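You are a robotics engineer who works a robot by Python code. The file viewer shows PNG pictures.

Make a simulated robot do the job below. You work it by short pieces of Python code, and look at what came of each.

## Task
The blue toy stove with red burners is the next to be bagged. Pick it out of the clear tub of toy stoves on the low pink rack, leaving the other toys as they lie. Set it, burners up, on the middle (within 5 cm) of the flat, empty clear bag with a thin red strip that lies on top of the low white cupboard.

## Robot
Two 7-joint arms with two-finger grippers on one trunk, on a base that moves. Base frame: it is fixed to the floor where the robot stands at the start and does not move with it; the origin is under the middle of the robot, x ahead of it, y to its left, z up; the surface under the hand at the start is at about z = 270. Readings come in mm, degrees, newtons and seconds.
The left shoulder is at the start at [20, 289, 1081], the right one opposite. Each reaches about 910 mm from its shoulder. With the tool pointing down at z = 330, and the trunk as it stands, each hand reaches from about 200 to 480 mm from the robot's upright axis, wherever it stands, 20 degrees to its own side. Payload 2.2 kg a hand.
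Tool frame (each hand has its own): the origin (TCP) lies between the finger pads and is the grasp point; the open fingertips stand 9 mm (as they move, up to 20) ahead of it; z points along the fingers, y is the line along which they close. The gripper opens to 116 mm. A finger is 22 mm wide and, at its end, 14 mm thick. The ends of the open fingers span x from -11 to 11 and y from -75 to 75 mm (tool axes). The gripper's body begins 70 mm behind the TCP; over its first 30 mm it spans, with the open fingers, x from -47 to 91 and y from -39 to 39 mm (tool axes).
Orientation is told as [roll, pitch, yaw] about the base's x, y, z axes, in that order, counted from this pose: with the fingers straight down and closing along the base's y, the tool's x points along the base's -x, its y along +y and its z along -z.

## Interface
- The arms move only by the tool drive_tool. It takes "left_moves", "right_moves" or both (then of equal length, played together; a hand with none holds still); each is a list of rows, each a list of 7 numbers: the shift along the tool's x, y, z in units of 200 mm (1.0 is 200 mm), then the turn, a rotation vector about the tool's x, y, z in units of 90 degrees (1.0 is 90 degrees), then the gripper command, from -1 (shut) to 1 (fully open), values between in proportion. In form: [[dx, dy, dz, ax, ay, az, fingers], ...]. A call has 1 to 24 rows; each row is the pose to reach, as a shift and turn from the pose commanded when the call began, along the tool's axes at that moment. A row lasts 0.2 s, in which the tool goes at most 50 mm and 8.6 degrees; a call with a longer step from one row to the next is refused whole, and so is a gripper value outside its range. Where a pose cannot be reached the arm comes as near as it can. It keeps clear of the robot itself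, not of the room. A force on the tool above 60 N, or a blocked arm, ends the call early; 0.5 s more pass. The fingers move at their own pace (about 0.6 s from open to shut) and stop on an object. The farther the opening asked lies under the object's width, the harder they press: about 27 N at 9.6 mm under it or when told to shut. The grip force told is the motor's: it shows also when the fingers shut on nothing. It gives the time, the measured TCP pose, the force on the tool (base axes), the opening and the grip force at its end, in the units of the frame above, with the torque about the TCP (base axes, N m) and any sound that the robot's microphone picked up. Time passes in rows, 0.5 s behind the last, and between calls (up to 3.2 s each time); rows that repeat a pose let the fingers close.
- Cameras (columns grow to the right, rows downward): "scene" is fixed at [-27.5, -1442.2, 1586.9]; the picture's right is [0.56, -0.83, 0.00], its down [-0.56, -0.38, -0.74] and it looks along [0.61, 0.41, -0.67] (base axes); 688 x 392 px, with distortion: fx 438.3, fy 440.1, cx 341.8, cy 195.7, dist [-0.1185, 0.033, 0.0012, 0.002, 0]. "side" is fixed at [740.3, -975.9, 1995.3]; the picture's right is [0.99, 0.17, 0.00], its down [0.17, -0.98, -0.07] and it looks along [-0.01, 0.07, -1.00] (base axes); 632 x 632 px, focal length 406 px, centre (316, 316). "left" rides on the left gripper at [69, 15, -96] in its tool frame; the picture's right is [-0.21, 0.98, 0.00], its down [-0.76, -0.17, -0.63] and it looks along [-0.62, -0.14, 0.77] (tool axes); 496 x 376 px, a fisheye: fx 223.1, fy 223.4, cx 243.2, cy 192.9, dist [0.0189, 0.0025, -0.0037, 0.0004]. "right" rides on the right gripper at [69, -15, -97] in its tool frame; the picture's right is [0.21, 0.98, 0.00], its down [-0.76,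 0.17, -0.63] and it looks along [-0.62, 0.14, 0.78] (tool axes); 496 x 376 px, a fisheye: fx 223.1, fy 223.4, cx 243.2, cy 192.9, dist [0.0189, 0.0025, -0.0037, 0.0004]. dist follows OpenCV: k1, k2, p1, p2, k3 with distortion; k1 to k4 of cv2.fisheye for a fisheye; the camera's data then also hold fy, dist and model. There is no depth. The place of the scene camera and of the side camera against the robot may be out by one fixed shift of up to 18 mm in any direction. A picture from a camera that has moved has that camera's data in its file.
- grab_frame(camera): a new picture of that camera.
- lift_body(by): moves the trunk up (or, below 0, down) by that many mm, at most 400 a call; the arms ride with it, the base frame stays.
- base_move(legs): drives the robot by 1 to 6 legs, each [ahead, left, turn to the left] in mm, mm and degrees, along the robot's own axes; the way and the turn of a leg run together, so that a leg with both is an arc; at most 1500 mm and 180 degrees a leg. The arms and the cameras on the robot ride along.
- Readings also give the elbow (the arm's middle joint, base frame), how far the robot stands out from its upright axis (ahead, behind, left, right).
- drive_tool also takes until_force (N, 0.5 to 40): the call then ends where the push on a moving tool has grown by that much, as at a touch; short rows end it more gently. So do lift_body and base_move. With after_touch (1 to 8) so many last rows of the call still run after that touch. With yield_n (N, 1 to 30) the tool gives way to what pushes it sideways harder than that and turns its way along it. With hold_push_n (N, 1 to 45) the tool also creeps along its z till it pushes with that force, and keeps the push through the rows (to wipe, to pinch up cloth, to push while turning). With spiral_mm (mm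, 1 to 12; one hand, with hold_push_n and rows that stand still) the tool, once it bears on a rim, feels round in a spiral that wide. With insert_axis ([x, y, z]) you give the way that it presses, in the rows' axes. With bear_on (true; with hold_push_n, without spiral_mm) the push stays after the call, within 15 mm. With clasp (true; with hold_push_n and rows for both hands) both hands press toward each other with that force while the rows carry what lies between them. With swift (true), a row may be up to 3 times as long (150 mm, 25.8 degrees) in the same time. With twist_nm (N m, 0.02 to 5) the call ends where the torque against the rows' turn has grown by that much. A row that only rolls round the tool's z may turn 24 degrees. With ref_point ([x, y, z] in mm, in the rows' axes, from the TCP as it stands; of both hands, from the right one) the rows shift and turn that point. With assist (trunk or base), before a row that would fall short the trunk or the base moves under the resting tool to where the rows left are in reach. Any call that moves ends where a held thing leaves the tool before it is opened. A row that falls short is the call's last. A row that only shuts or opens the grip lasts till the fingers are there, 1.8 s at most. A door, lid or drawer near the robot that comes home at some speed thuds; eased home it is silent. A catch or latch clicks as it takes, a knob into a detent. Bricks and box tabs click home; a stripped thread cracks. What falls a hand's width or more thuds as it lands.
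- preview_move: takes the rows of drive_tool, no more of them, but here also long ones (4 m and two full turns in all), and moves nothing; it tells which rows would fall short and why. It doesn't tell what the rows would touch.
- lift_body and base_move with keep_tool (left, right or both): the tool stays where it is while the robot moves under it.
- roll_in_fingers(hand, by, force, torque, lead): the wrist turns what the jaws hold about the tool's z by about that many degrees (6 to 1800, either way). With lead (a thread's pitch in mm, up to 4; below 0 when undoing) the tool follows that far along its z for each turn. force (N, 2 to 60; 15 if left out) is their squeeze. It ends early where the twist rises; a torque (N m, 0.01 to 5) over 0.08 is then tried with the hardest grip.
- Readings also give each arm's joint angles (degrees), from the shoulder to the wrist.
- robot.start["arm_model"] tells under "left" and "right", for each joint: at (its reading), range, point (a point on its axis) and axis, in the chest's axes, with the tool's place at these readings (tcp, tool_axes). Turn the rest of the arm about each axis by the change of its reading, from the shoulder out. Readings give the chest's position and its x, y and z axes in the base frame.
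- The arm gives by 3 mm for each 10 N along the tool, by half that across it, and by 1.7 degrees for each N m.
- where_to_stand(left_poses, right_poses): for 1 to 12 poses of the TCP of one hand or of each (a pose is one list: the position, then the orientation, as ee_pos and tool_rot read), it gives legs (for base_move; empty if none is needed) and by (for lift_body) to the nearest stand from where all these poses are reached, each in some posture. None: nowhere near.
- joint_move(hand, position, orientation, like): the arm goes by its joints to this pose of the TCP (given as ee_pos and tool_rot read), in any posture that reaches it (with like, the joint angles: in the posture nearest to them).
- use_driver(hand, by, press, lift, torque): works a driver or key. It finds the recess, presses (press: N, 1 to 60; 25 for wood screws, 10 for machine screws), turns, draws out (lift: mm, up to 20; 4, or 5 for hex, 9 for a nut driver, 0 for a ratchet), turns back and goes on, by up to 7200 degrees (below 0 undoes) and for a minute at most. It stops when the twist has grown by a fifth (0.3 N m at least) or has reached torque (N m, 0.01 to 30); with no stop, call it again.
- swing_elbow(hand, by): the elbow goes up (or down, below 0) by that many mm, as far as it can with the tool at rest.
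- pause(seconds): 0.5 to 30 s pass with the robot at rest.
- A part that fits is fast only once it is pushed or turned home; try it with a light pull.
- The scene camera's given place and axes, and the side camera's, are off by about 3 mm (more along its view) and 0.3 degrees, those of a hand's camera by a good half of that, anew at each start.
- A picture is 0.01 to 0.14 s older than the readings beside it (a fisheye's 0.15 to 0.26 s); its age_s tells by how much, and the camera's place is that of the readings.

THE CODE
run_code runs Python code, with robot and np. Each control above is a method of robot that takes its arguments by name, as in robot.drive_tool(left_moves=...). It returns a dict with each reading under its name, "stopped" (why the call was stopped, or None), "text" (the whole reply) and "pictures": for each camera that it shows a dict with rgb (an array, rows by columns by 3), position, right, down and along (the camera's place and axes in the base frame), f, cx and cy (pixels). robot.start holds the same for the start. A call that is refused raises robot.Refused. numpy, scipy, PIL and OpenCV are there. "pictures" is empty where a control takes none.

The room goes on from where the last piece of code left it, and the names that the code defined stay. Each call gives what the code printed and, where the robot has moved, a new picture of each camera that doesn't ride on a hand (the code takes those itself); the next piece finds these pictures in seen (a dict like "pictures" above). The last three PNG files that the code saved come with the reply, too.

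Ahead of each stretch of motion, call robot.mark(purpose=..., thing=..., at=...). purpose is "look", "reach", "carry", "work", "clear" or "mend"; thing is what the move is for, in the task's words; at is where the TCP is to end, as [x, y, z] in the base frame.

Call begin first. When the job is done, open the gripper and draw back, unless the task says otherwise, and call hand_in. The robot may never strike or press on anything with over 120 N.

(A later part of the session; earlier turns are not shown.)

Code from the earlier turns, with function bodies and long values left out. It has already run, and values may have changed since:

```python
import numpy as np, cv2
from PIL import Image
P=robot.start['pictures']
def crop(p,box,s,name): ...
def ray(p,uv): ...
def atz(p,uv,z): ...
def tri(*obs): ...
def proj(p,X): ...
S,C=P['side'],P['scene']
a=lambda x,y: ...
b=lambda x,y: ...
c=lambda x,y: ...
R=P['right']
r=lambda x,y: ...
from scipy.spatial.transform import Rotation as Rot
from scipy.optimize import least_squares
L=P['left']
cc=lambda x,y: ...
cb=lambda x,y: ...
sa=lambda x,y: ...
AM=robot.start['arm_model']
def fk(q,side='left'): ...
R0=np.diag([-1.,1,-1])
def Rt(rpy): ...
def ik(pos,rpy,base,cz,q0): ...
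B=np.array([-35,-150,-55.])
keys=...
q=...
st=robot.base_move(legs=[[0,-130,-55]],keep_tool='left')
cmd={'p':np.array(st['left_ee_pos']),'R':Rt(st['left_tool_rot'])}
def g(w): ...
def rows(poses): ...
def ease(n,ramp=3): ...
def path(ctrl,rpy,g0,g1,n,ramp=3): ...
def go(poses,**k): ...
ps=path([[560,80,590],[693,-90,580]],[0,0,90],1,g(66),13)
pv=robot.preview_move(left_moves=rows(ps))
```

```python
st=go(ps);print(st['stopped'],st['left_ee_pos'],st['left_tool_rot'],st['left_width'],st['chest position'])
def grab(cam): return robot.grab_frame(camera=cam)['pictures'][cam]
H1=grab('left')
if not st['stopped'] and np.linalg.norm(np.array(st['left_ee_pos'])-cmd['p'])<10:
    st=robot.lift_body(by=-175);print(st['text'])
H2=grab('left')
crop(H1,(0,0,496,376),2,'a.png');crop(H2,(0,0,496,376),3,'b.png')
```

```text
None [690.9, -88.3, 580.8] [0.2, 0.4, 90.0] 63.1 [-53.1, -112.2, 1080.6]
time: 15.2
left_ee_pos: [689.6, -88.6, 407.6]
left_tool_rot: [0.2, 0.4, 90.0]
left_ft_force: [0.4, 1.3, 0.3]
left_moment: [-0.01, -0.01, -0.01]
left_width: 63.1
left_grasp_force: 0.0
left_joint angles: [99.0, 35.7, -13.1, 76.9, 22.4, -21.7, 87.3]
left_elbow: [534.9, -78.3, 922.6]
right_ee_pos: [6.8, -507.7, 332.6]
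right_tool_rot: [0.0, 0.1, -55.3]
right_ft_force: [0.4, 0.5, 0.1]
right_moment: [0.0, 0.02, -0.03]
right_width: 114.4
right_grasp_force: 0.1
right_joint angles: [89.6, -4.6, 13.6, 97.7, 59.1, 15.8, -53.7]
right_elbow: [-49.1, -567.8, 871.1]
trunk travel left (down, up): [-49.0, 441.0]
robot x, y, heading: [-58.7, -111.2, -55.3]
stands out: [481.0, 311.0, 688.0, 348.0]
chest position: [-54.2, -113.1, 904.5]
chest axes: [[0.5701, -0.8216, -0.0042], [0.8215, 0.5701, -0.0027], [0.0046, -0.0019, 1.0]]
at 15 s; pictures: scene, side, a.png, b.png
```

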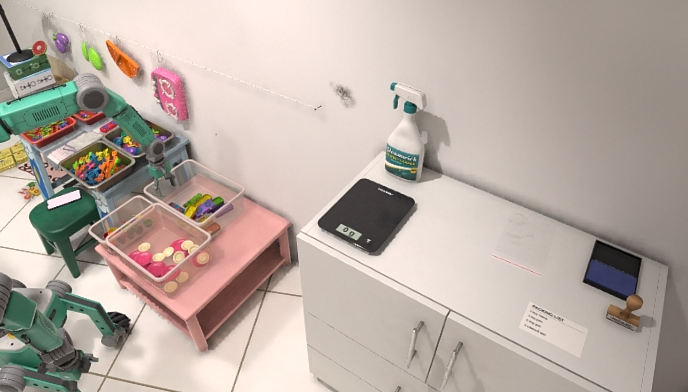

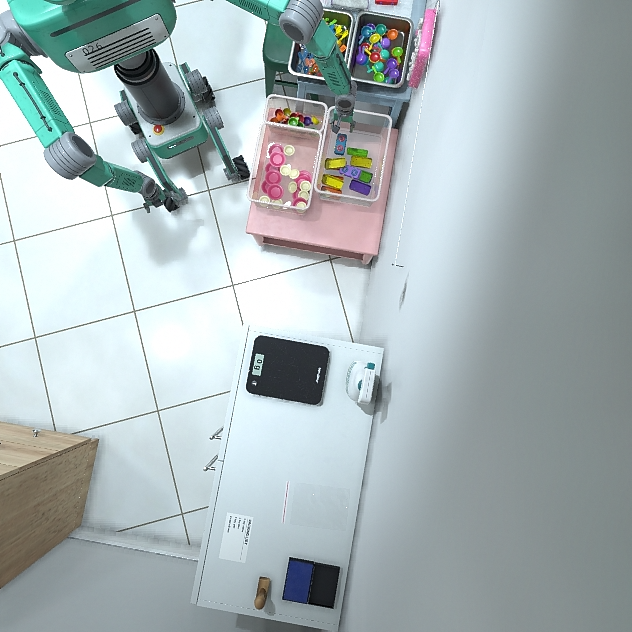

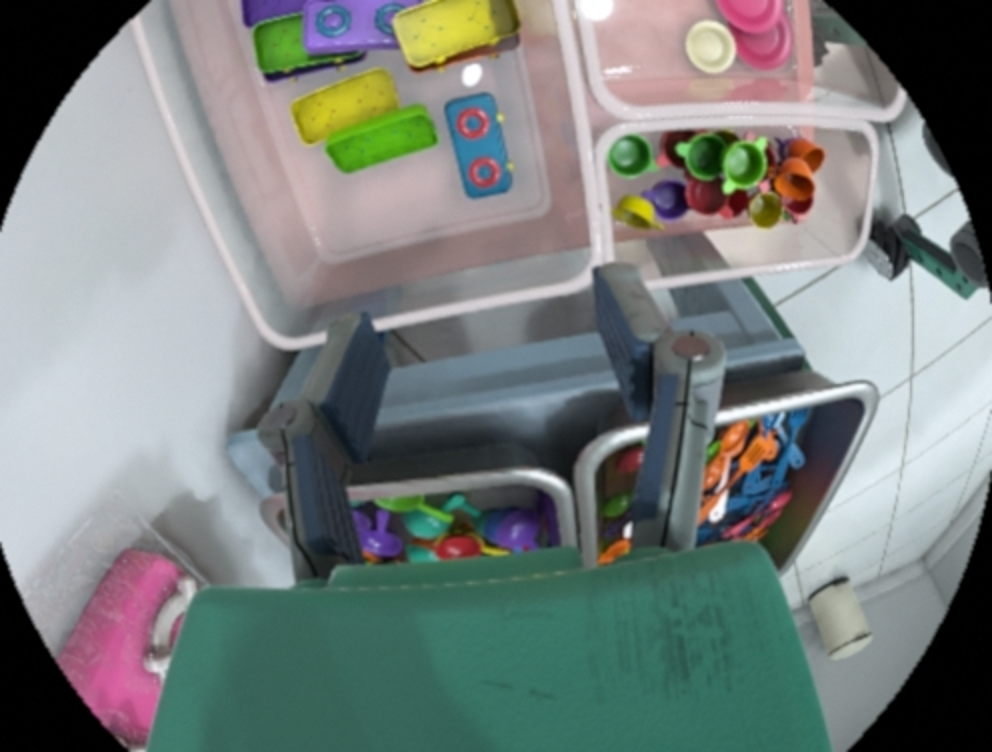

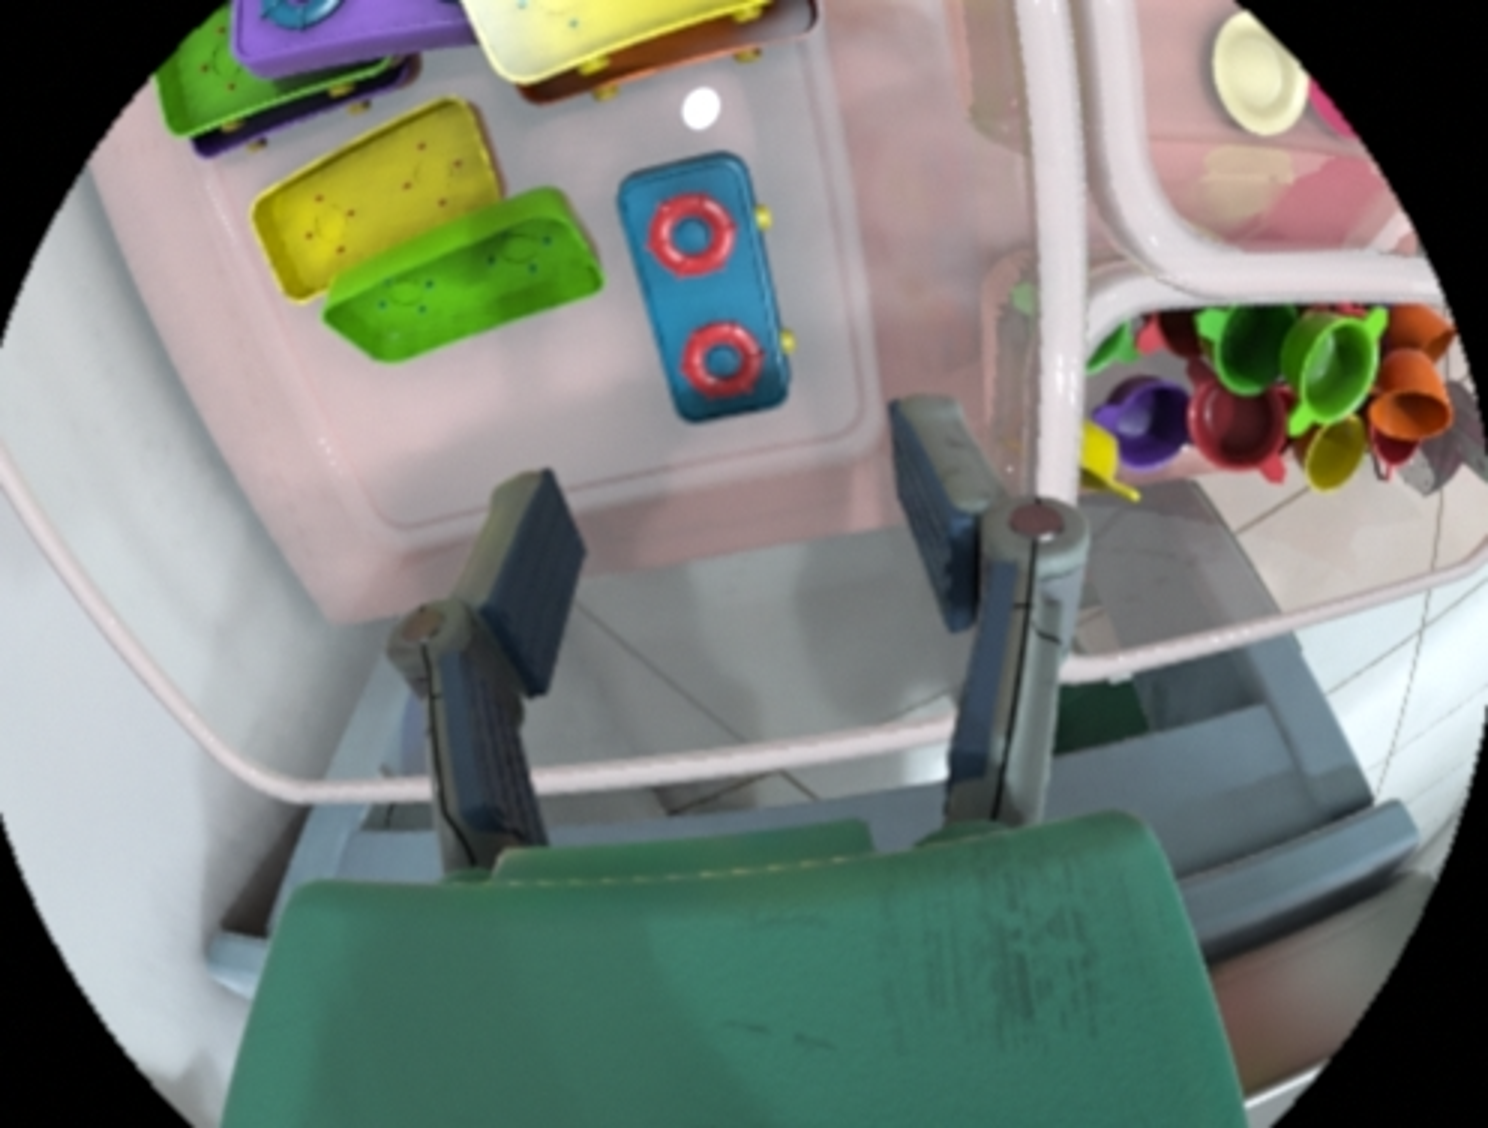

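```python
h=lambda x,y:((x+.5)/3-.5,(y+.5)/3-.5)
for n,u1,u2,us,uc in [('b1',(484,173),(722,359),a(335,348),b(343,480)),('b2',(473,123),(692,234),a(320,425),b(393,517))]:
    print(n,tri((H1,r(*u1)),(H2,h(*u2))),tri((H2,h(*u2)),(C,uc)),tri((H1,r(*u1)),(H2,h(*u2)),(C,uc),(S,us)))
print('knobs',tri((H1,r(501,118)),(H2,h(764,216))),tri((H1,r(511,167)),(H2,h(788,342))))
print('tub floor corner',tri((H1,r(322,258)),(H2,h(380,535))),tri((C,b(528,308)),(H2,h(380,535))))
print('rack corner',tri((H1,r(298,308)),(H2,h(332,624))),tri((C,b(545,230)),(H2,h(332,624))))
print('rim corner',tri((H1,r(275,340)),(H2,h(270,785))),tri((C,b(478,120)),(H2,h(270,785))))
print('rim inner',[atz(H2,h(*u),392).round() for u in [(1022,20),(1038,250),(1038,480),(900,722),(600,768)]])
def ortho(p,z,x0,x1,y0,y1,s,name):
    xs=np.arange(x0,x1,1/s);ys=np.arange(y1,y0,-1/s)
    X,Y=np.meshgrid(xs,ys);uv=proj(p,np.c_[X.ravel(),Y.ravel(),np.full(X.size,z)]).astype(np.float32)
    im=cv2.remap(p['rgb'],uv[:,0].reshape(X.shape),uv[:,1].reshape(X.shape),cv2.INTER_CUBIC)
    for x in range(int(np.ceil(x0/20)*20),x1,20):
        cv2.line(im,(int((x-x0)*s),0),(int((x-x0)*s),im.shape[0]),(60,60,60),1);cv2.putText(im,str(x),(int((x-x0)*s)+2,12),0,.42,(0,0,0),1)
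    for y in range(int(np.ceil(y0/20)*20),y1,20):
        cv2.line(im,(0,int((y1-y)*s)),(im.shape[1],int((y1-y)*s)),(60,60,60),1);cv2.putText(im,str(y),(2,int((y1-y)*s)-2),0,.42,(0,0,0),1)
    Image.fromarray(im).save(name)
ortho(H2,288,610,810,-200,10,4.5,'a.png')
crop(R,(200,210,280,280),10,'b.png')
crop(seen['scene'],(125,115,235,235),8,'c.png')
print(proj(C,st['left_ee_pos']),proj(S,st['left_ee_pos']))
```

```text
b1 (array([694.6, -74. , 270.3]), [0.0, 0.0]) (array([685.4, -84.5, 311.2]), [6.9, 6.9]) (array([690.4, -79.6, 305.8]), [3.0, 6.7, 9.1, 5.3])
b2 (array([ 694.4, -120.9,  267.4]), [0.3, 0.3]) (array([ 685.2, -123.8,  306.4]), [6.7, 6.7]) (array([ 689.5, -121.9,  304.4]), [3.6, 5.0, 9.7, 5.0])
knobs (array([ 668.8, -117.1,  234.2]), [0.2, 0.2]) (array([669.8, -73.2, 263.6]), [0.0, 0.0])
tub floor corner (array([877.1, -28.1, 258.1]), [0.7, 0.7]) (array([836.7, -53.2, 307.8]), [0.7, 0.7])
rack corner (array([919.7,   8.4, 277.7]), [3.4, 3.4]) (array([882.8, -19.6, 315.9]), [2.4, 2.4])
rim corner (array([879.2, -14.7, 394.8]), [1.9, 1.9]) (array([862.3, -20.4, 407.1]), [5.4, 5.4])
rim inner [array([ 625., -168.,  392.]), array([ 626., -128.,  392.]), array([626., -80., 392.]), array([659., -10., 392.]), array([745.,  -8., 392.])]
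[[169.68729446 187.23357513]] [[341.33349194 128.12734884]]
at 15 s; pictures: a.png, b.png, c.png
```

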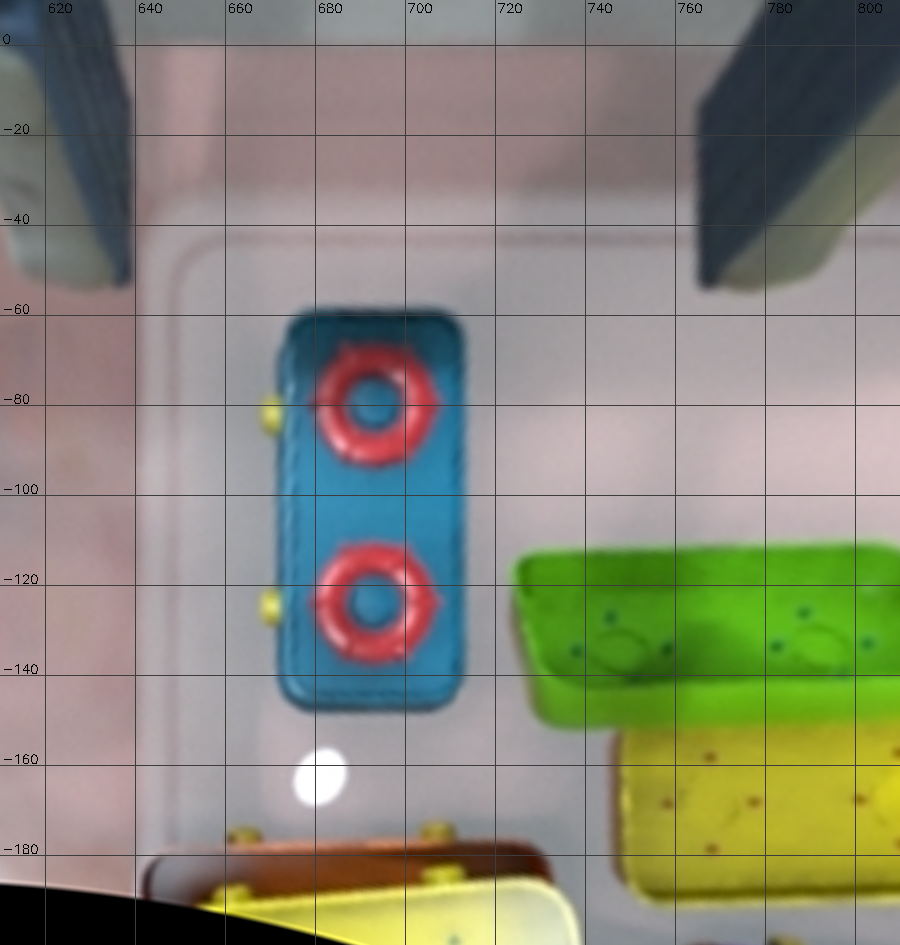

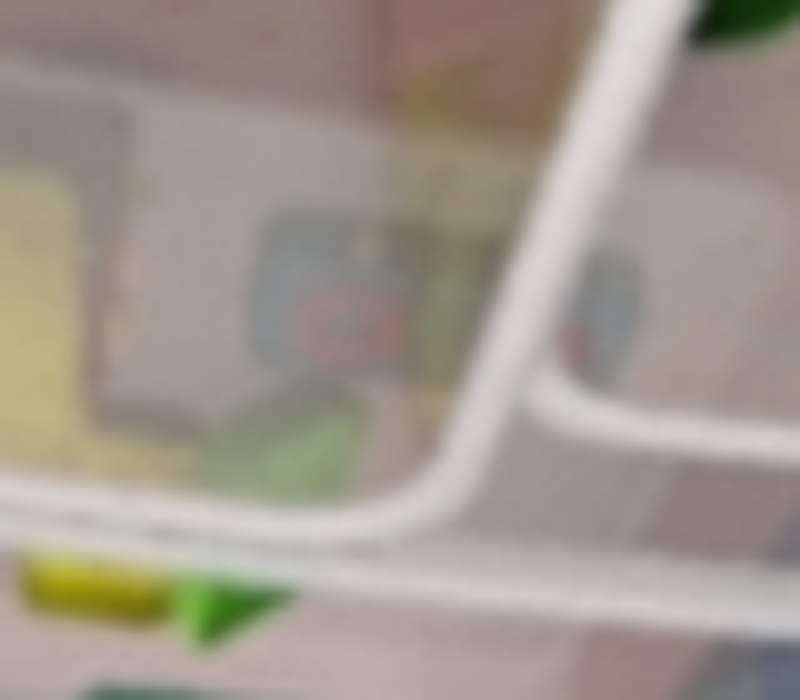

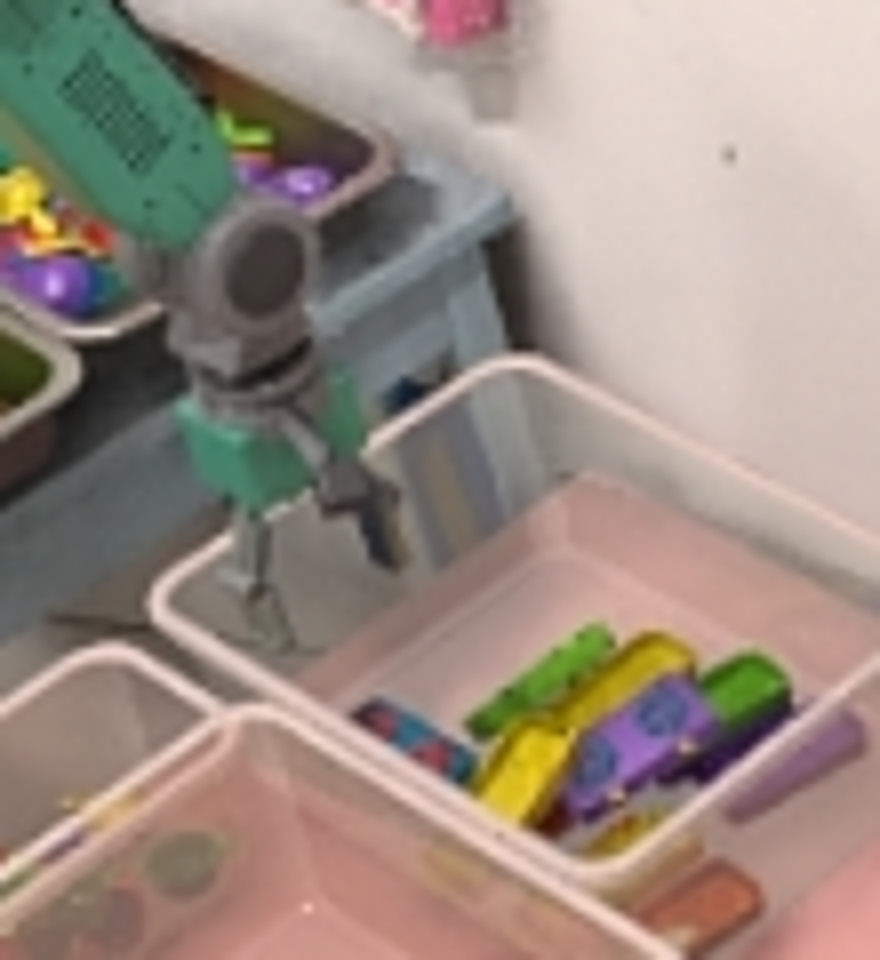

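```python
rr=lambda x,y:(200+(x+.5)/10-.5,210+(y+.5)/10-.5)
print('burner',tri((R,rr(350,328)),(H2,h(692,234))),'knob',tri((R,rr(368,245)),(H2,h(764,216))))
e=lambda uv:((np.array(uv)-[125,115]+.5)*8-.5).round()
tp=np.array(st['left_ee_pos']);Rr=Rt(st['left_tool_rot'])
for zt in (12,17,20):
    T=[tp+Rr@[x,y,zt] for x,y in [(7,31.5),(-7,31.5),(7,-31.5),(-7,-31.5)]]
    print(zt,((proj(H2,T)+.5)*3-.5).round().tolist())
T=[tp+Rr@[0,35,17],tp+Rr@[0,-35,17],H2['position']]
print(e(proj(C,T)));print(((proj(S,T)-[315,85]+.5)*12-.5).round())
for n,u in [('knuckle out',(1088,525)),('knuckle c',(1035,520)),('knuckle2 out',(388,645)),('knuckle2 c',(423,625)),('tip out',(955,400)),('tip in',(897,402))]:
    o,d=ray(H2,h(*u));o=Rr.T@(o-tp);d=Rr.T@d;print(n,(o+d*(11-o[0])/d[0]).round(1))
crop(seen['side'],(315,85,385,165),12,'a.png')
```

```text
burner (array([ 692.8, -123. ,  287.8]), [1.1, 1.1]) knob (array([ 669.5, -123.3,  282.1]), [0.9, 0.9])
12 [[885.0, 448.0], [891.0, 510.0], [562.0, 510.0], [585.0, 565.0]]
17 [[880.0, 436.0], [886.0, 496.0], [567.0, 496.0], [589.0, 550.0]]
20 [[877.0, 429.0], [883.0, 488.0], [569.0, 488.0], [592.0, 542.0]]
[[317. 643.]
 [421. 570.]
 [374. 501.]]
[[217. 533.]
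 [419. 567.]
 [256. 556.]]
knuckle out [ 11.   54.8 -25. ]
knuckle c [ 11.   47.7 -21.9]
knuckle2 out [ 11.  -54.1 -25.3]
knuckle2 c [ 11.  -48.2 -21.7]
tip out [11.  47.3 19. ]
tip in [11.  36.4 22. ]
at 15 s; pictures: a.png
```

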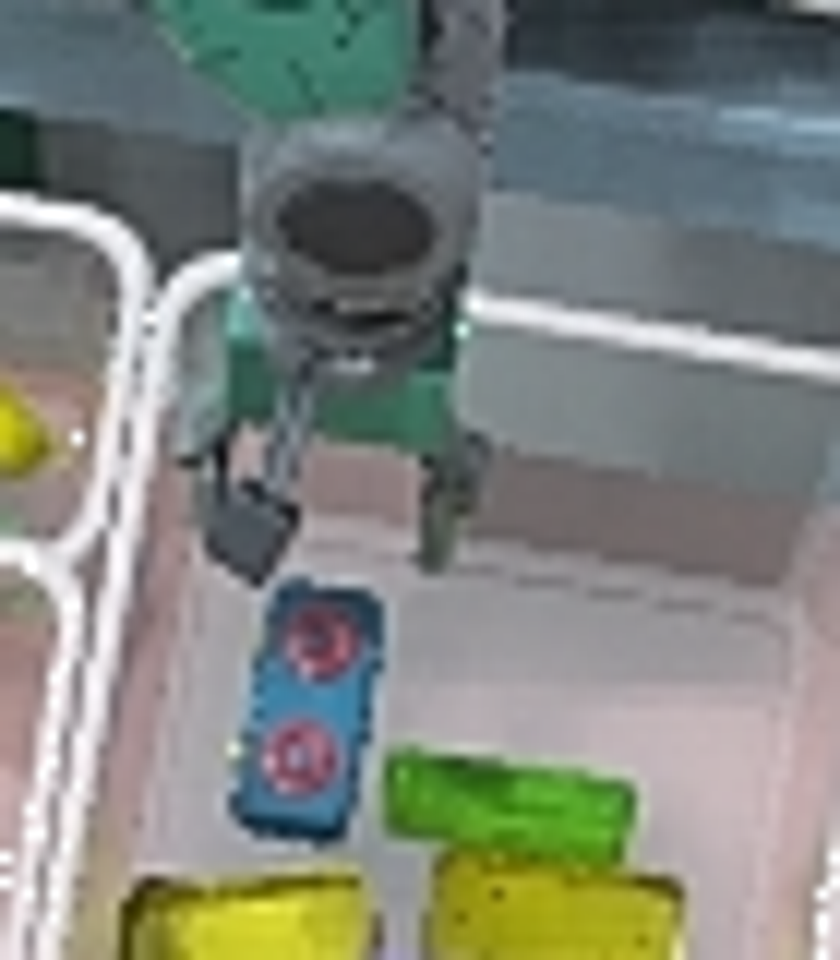

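```python
cmd.update(p=np.array(st['left_ee_pos']),R=Rt(st['left_tool_rot']))
robot.mark(purpose='reach',thing='blue toy stove with red burners',at=[692,-97,295])
ps=path([[692,-96,325]],[0,0,90],g(54),g(54),5)
st=go(ps);print(st['text'])
H3=grab('left');crop(H3,(0,0,496,376),3,'a.png')
ortho(H3,288,610,810,-200,10,4.5,'b.png')
```

```text
time: 16.6
left_ee_pos: [694.7, -96.3, 324.9]
left_tool_rot: [0.0, -0.1, 90.0]
left_ft_force: [0.4, -0.2, -0.3]
left_moment: [0.02, -0.03, 0.03]
left_width: 52.4
left_grasp_force: 0.1
left_joint angles: [81.6, 34.3, -5.5, 60.5, 25.3, -24.2, 88.7]
left_elbow: [525.4, -86.5, 830.9]
right_ee_pos: [6.9, -507.7, 332.6]
right_tool_rot: [0.0, 0.1, -55.3]
right_ft_force: [0.9, -0.5, 0.8]
right_moment: [-0.03, 0.0, 0.03]
right_width: 114.4
right_grasp_force: 0.0
right_joint angles: [89.6, -4.6, 13.6, 97.7, 59.1, 15.8, -53.7]
right_elbow: [-49.1, -567.8, 871.1]
left joints allow a turn about the tool's z of: [310.0, -100.0]
trunk travel left (down, up): [-49.0, 441.0]
robot x, y, heading: [-58.7, -111.2, -55.3]
stands out: [489.0, 311.0, 686.0, 348.0]
chest position: [-54.2, -113.1, 904.5]
chest axes: [[0.5701, -0.8215, -0.0042], [0.8215, 0.5701, -0.0026], [0.0045, -0.0019, 1.0]]
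at 17 s; pictures: scene, side, a.png, b.png
```

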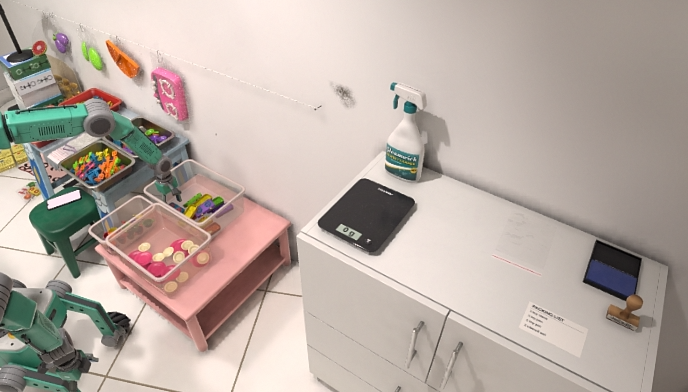

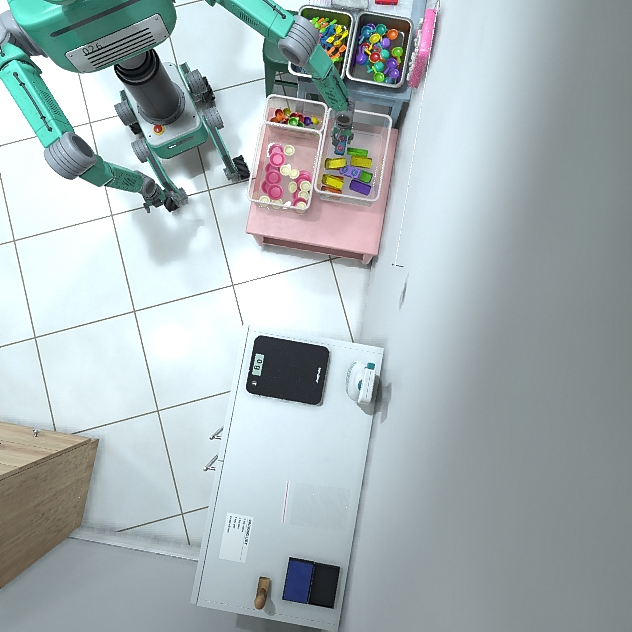

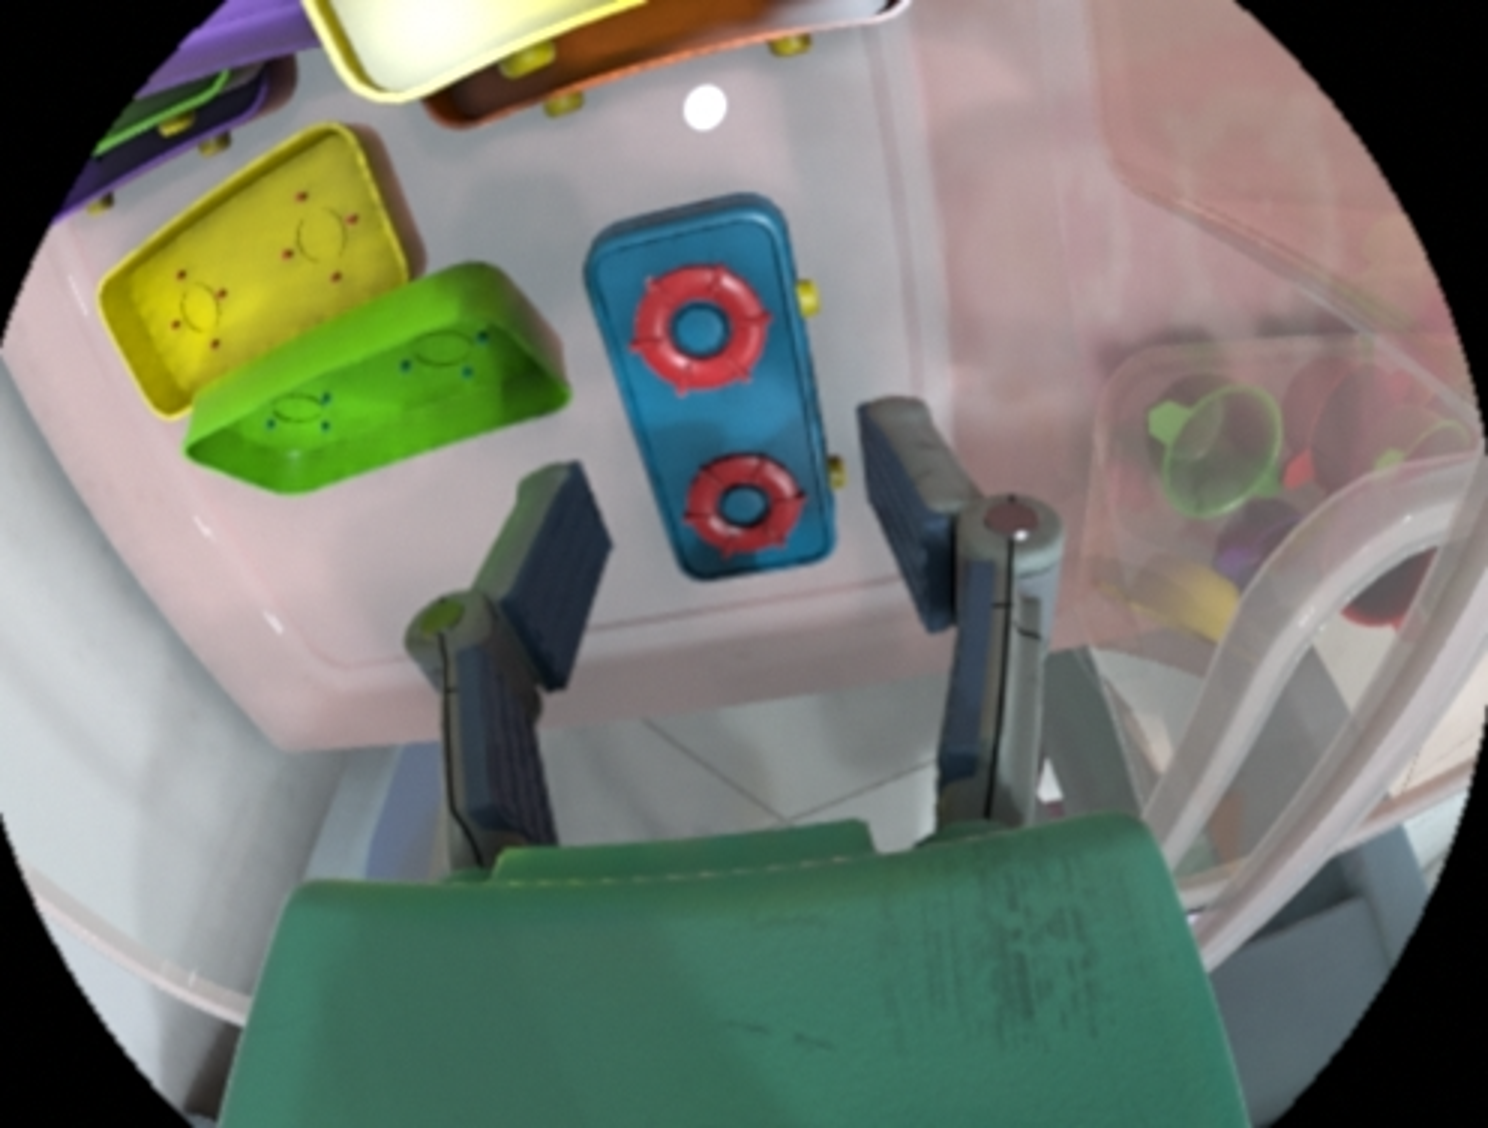

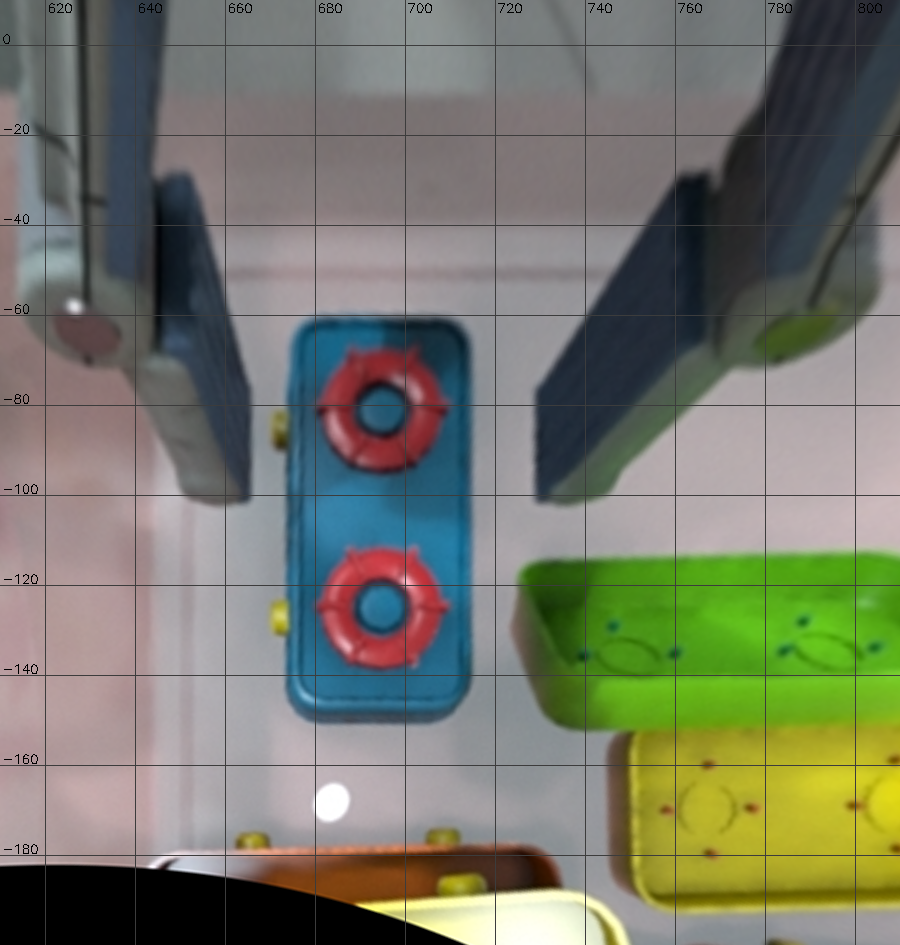

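```python
cmd.update(p=np.array(st['left_ee_pos']),R=Rt(st['left_tool_rot']))
robot.mark(purpose='reach',thing='blue toy stove with red burners',at=[694,-98,295])
ps=path([[694.2,-97.8,295]],[0,0,90],g(54),g(54),4,2)
ps+=[(ps[-1][0],ps[-1][1],g(28))]*3
st=go(ps);print(st['text'])
H4=grab('left');crop(H4,(0,0,496,376),3,'a.png')
```

```text
time: 18.9
left_ee_pos: [692.9, -97.3, 295.2]
left_tool_rot: [0.1, -0.1, 90.0]
left_ft_force: [-0.5, 0.6, -0.7]
left_mean force: [-0.16, 0.2, 0.06]
left_moment: [0.0, 0.0, 0.01]
left_width: 41.8
left_grasp_force: 26.8
left_joint angles: [75.0, 33.2, -3.3, 53.4, 26.5, -26.1, 89.6]
left_elbow: [515.2, -84.5, 796.9]
right_ee_pos: [6.8, -507.7, 332.4]
right_tool_rot: [0.0, 0.1, -55.2]
right_ft_force: [0.4, -0.3, -0.5]
right_mean force: [0.04, -0.57, -0.11]
right_moment: [0.01, 0.02, 0.01]
right_width: 114.4
right_grasp_force: 0.0
right_joint angles: [89.6, -4.6, 13.6, 97.7, 59.1, 15.8, -53.7]
right_elbow: [-49.1, -567.8, 871.1]
left joints allow a turn about the tool's z of: [310.0, -100.0]
trunk travel left (down, up): [-49.0, 441.0]
robot x, y, heading: [-58.7, -111.2, -55.3]
stands out: [490.0, 311.0, 685.0, 348.0]
chest position: [-54.3, -113.2, 904.5]
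chest axes: [[0.5701, -0.8216, -0.0042], [0.8216, 0.5701, -0.0026], [0.0046, -0.002, 1.0]]
at 19 s; pictures: scene, side, a.png
```

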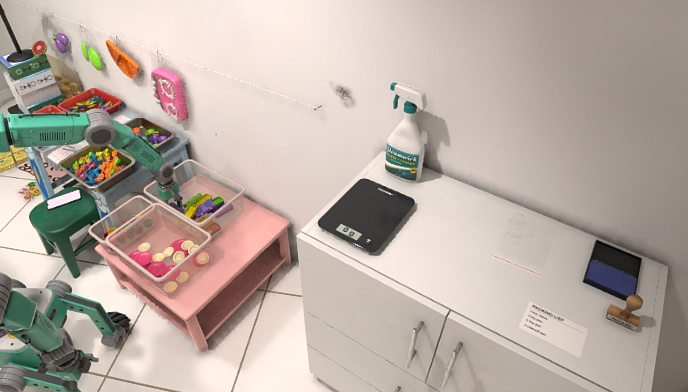

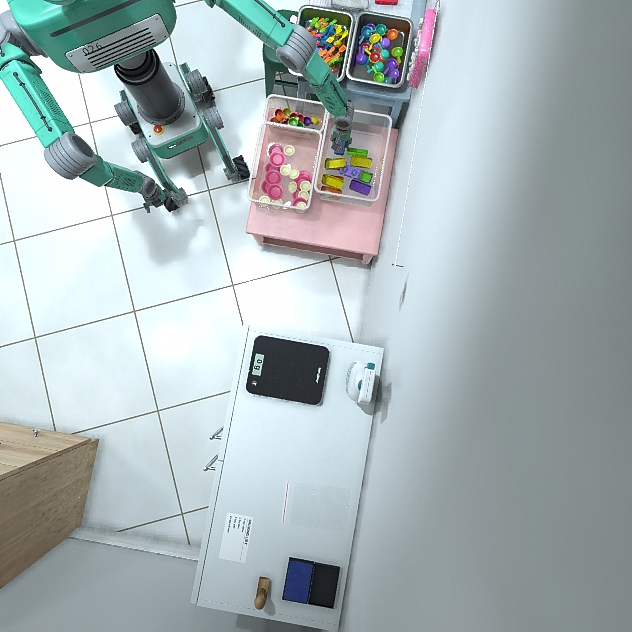

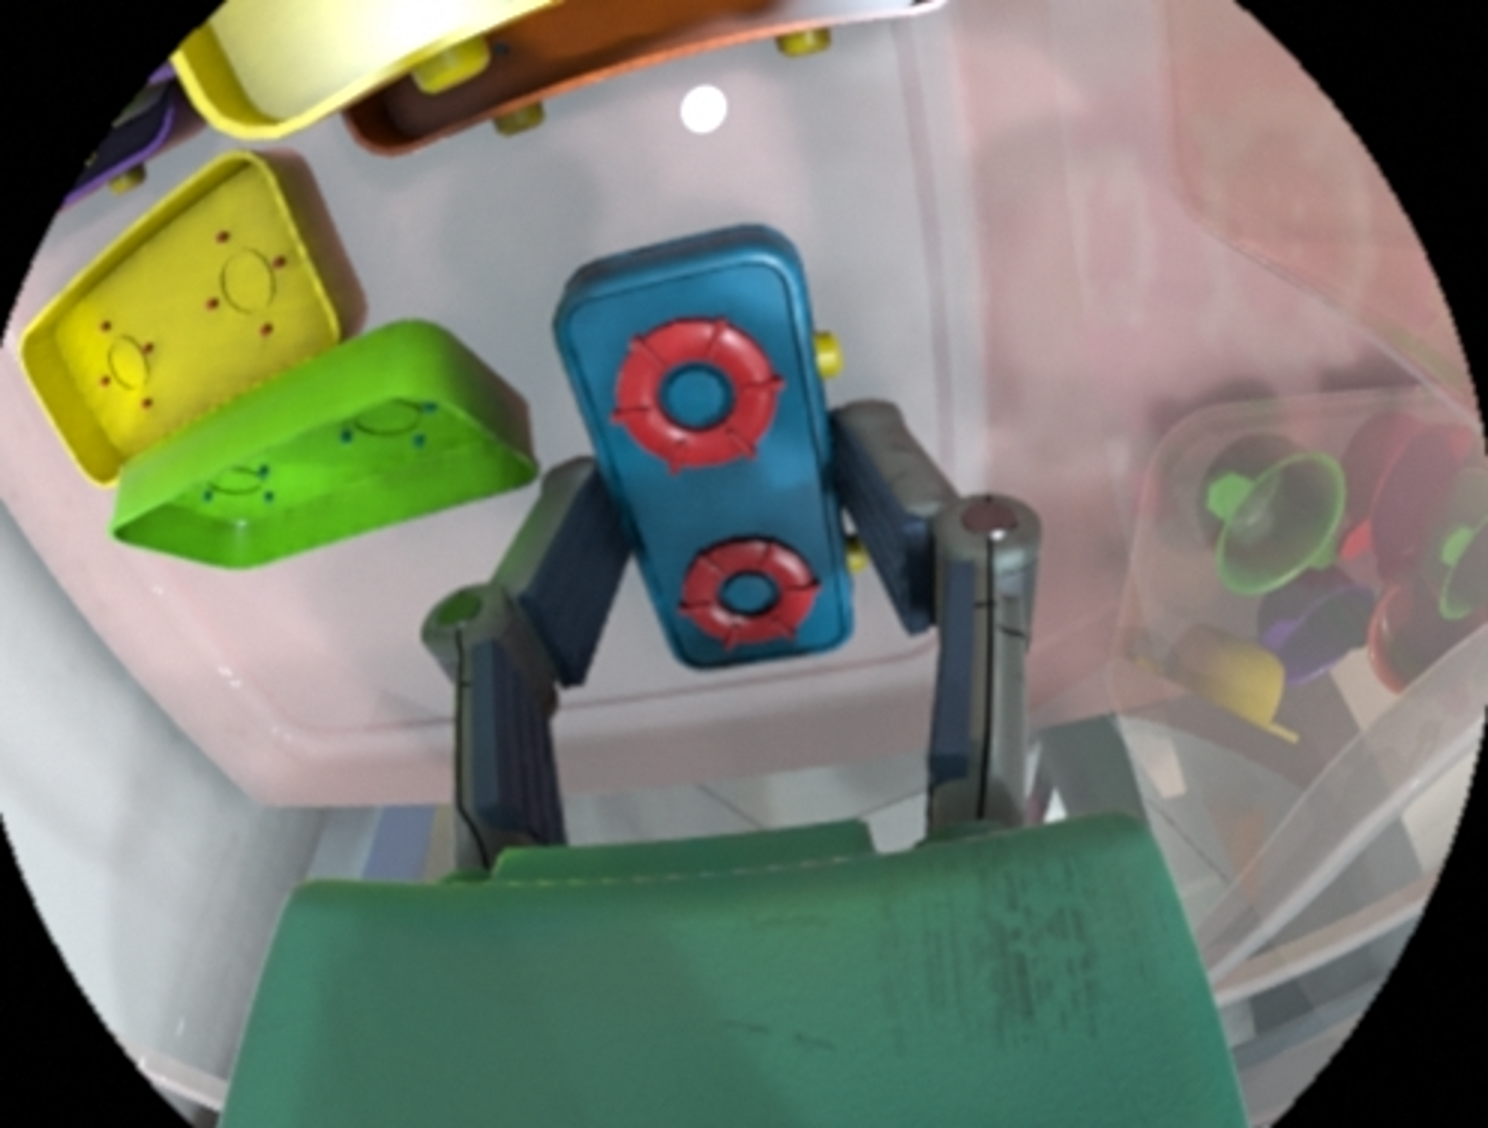

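```python
cmd.update(p=np.array(st['left_ee_pos']),R=Rt(st['left_tool_rot']))
robot.mark(purpose='carry',thing='blue toy stove with red burners',at=[828,-1434,812])
ps=path([[693,-97,450],[693,-97,520],[595,-250,520]],[0,0,90],g(28),g(28),13)
st=go(ps);print(st['stopped'],st['left_ee_pos'],st['left_width'],st['left_joint angles'],st['left_elbow'])
H5=grab('left');crop(H5,(0,0,496,376),2,'a.png')
if not st['stopped'] and st['left_width']>38:
    st=robot.lift_body(by=380);print(st['text'])
def atx(p,uv,x):
    o,d=ray(p,uv); return (o+d*(x-o[0])/d[0]).round()
print('handles',atx(C,(397,388),465),atx(C,(415,328),465),atx(C,(408,365),465),'foot',atz(C,(312,374),0).round(),atx(C,(308,368),515))
print('bottle edge',atz(S,(345,380),850).round())
```

```text
None [593.4, -250.2, 518.0] 41.8 [114.8, 10.3, -16.1, 94.3, 27.5, -22.7, 103.5] [445.5, -199.3, 1029.7]
time: 27.1
left_ee_pos: [595.0, -248.7, 896.5]
left_tool_rot: [0.1, -0.1, 90.0]
left_ft_force: [-0.1, 0.5, 0.6]
left_moment: [0.04, -0.03, 0.01]
left_width: 41.8
left_grasp_force: 26.9
left_joint angles: [114.9, 10.5, -16.1, 94.6, 27.7, -22.5, 103.1]
left_elbow: [444.1, -198.6, 1409.3]
right_ee_pos: [6.9, -506.5, 714.1]
right_tool_rot: [0.0, 0.1, -55.2]
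right_ft_force: [0.6, 0.1, 0.0]
right_moment: [-0.03, 0.01, 0.0]
right_width: 114.4
right_grasp_force: 0.0
right_joint angles: [89.4, -4.7, 13.6, 97.6, 58.9, 16.0, -53.4]
right_elbow: [-46.2, -568.5, 1253.1]
trunk travel left (down, up): [-429.0, 61.0]
robot x, y, heading: [-58.7, -111.2, -55.3]
stands out: [559.0, 310.0, 516.0, 349.0]
chest position: [-52.3, -115.3, 1285.2]
chest axes: [[0.5701, -0.8216, -0.0046], [0.8216, 0.5701, -0.0014], [0.0038, -0.003, 1.0]]
handles [  465. -1284.   456.] [  465. -1295.   766.] [  465. -1299.   603.] foot [ 532. -927.    0.] [ 515. -927.   76.]
bottle edge [  837. -1055.   850.]
at 27 s; pictures: scene, side, a.png
```

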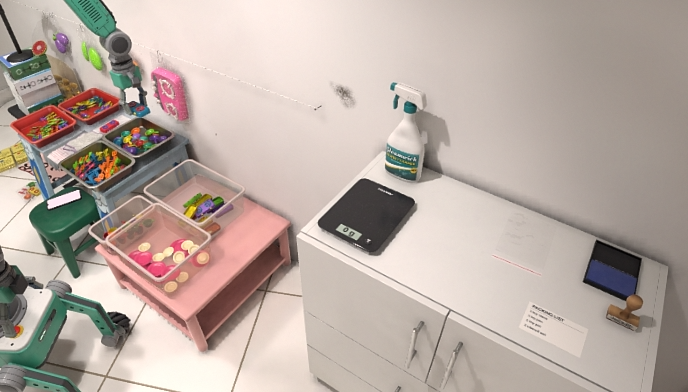

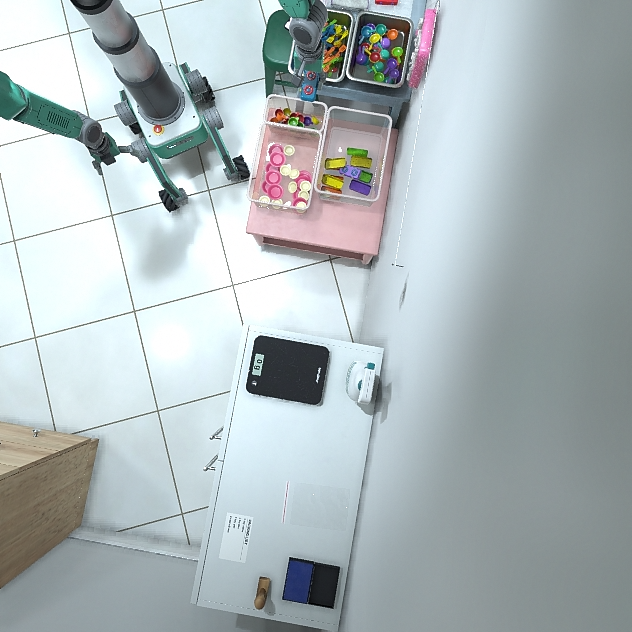

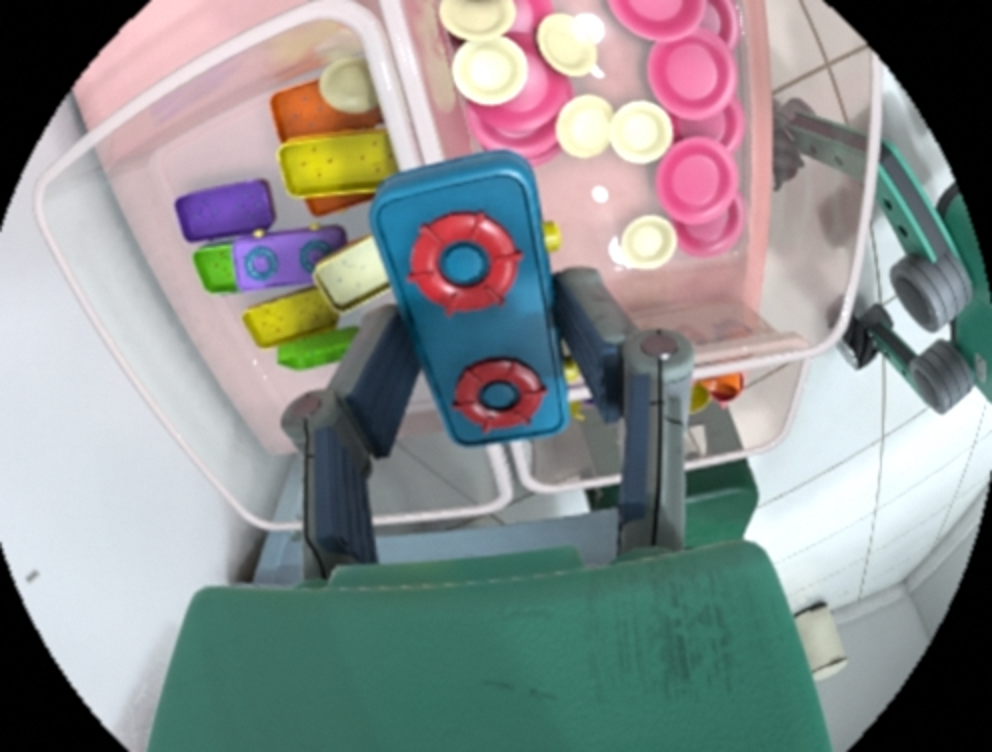

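```python
bx,by,hd=st['robot x, y, heading']
d=Rot.from_euler('z',-hd,degrees=True).apply([95-bx,-1225-by,0]);print(d)
robot.mark(purpose='carry',thing='blue toy stove with red burners',at=[828,-1434,812])
st=robot.base_move(legs=[[float(d[0]),float(d[1]),0]]);print(st['text'])
H6=grab('left');crop(H6,(0,0,496,376),3,'a.png')
ortho(H6,788,660,960,-1560,-1280,3,'b.png')
```

```text
[1003.20229565 -507.69999409    0.        ]
time: 33.3
left_ee_pos: [738.6, -1410.3, 897.3]
left_tool_rot: [0.1, -0.2, 88.6]
left_ft_force: [-0.3, 0.4, 0.1]
left_moment: [-0.03, -0.01, 0.01]
left_width: 41.8
left_grasp_force: 26.9
left_joint angles: [115.0, 10.5, -16.2, 94.5, 27.7, -22.7, 103.1]
left_elbow: [587.1, -1355.2, 1407.3]
right_ee_pos: [145.2, -1653.8, 715.6]
right_tool_rot: [-0.1, 0.0, -56.7]
right_ft_force: [-0.7, -0.3, 1.0]
right_moment: [0.0, 0.0, -0.05]
right_width: 114.4
right_grasp_force: 0.1
right_joint angles: [89.5, -4.8, 13.7, 97.7, 59.0, 16.0, -53.4]
right_elbow: [88.7, -1713.7, 1251.5]
trunk travel left (down, up): [-429.0, 61.0]
robot x, y, heading: [87.6, -1258.9, -56.7]
stands out: [559.0, 282.0, 517.0, 349.0]
chest position: [93.1, -1260.0, 1285.0]
chest axes: [[0.5506, -0.8348, -0.0047], [0.8348, 0.5506, -0.0015], [0.0038, -0.0031, 1.0]]
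at 33 s; pictures: scene, side, a.png, b.png
```

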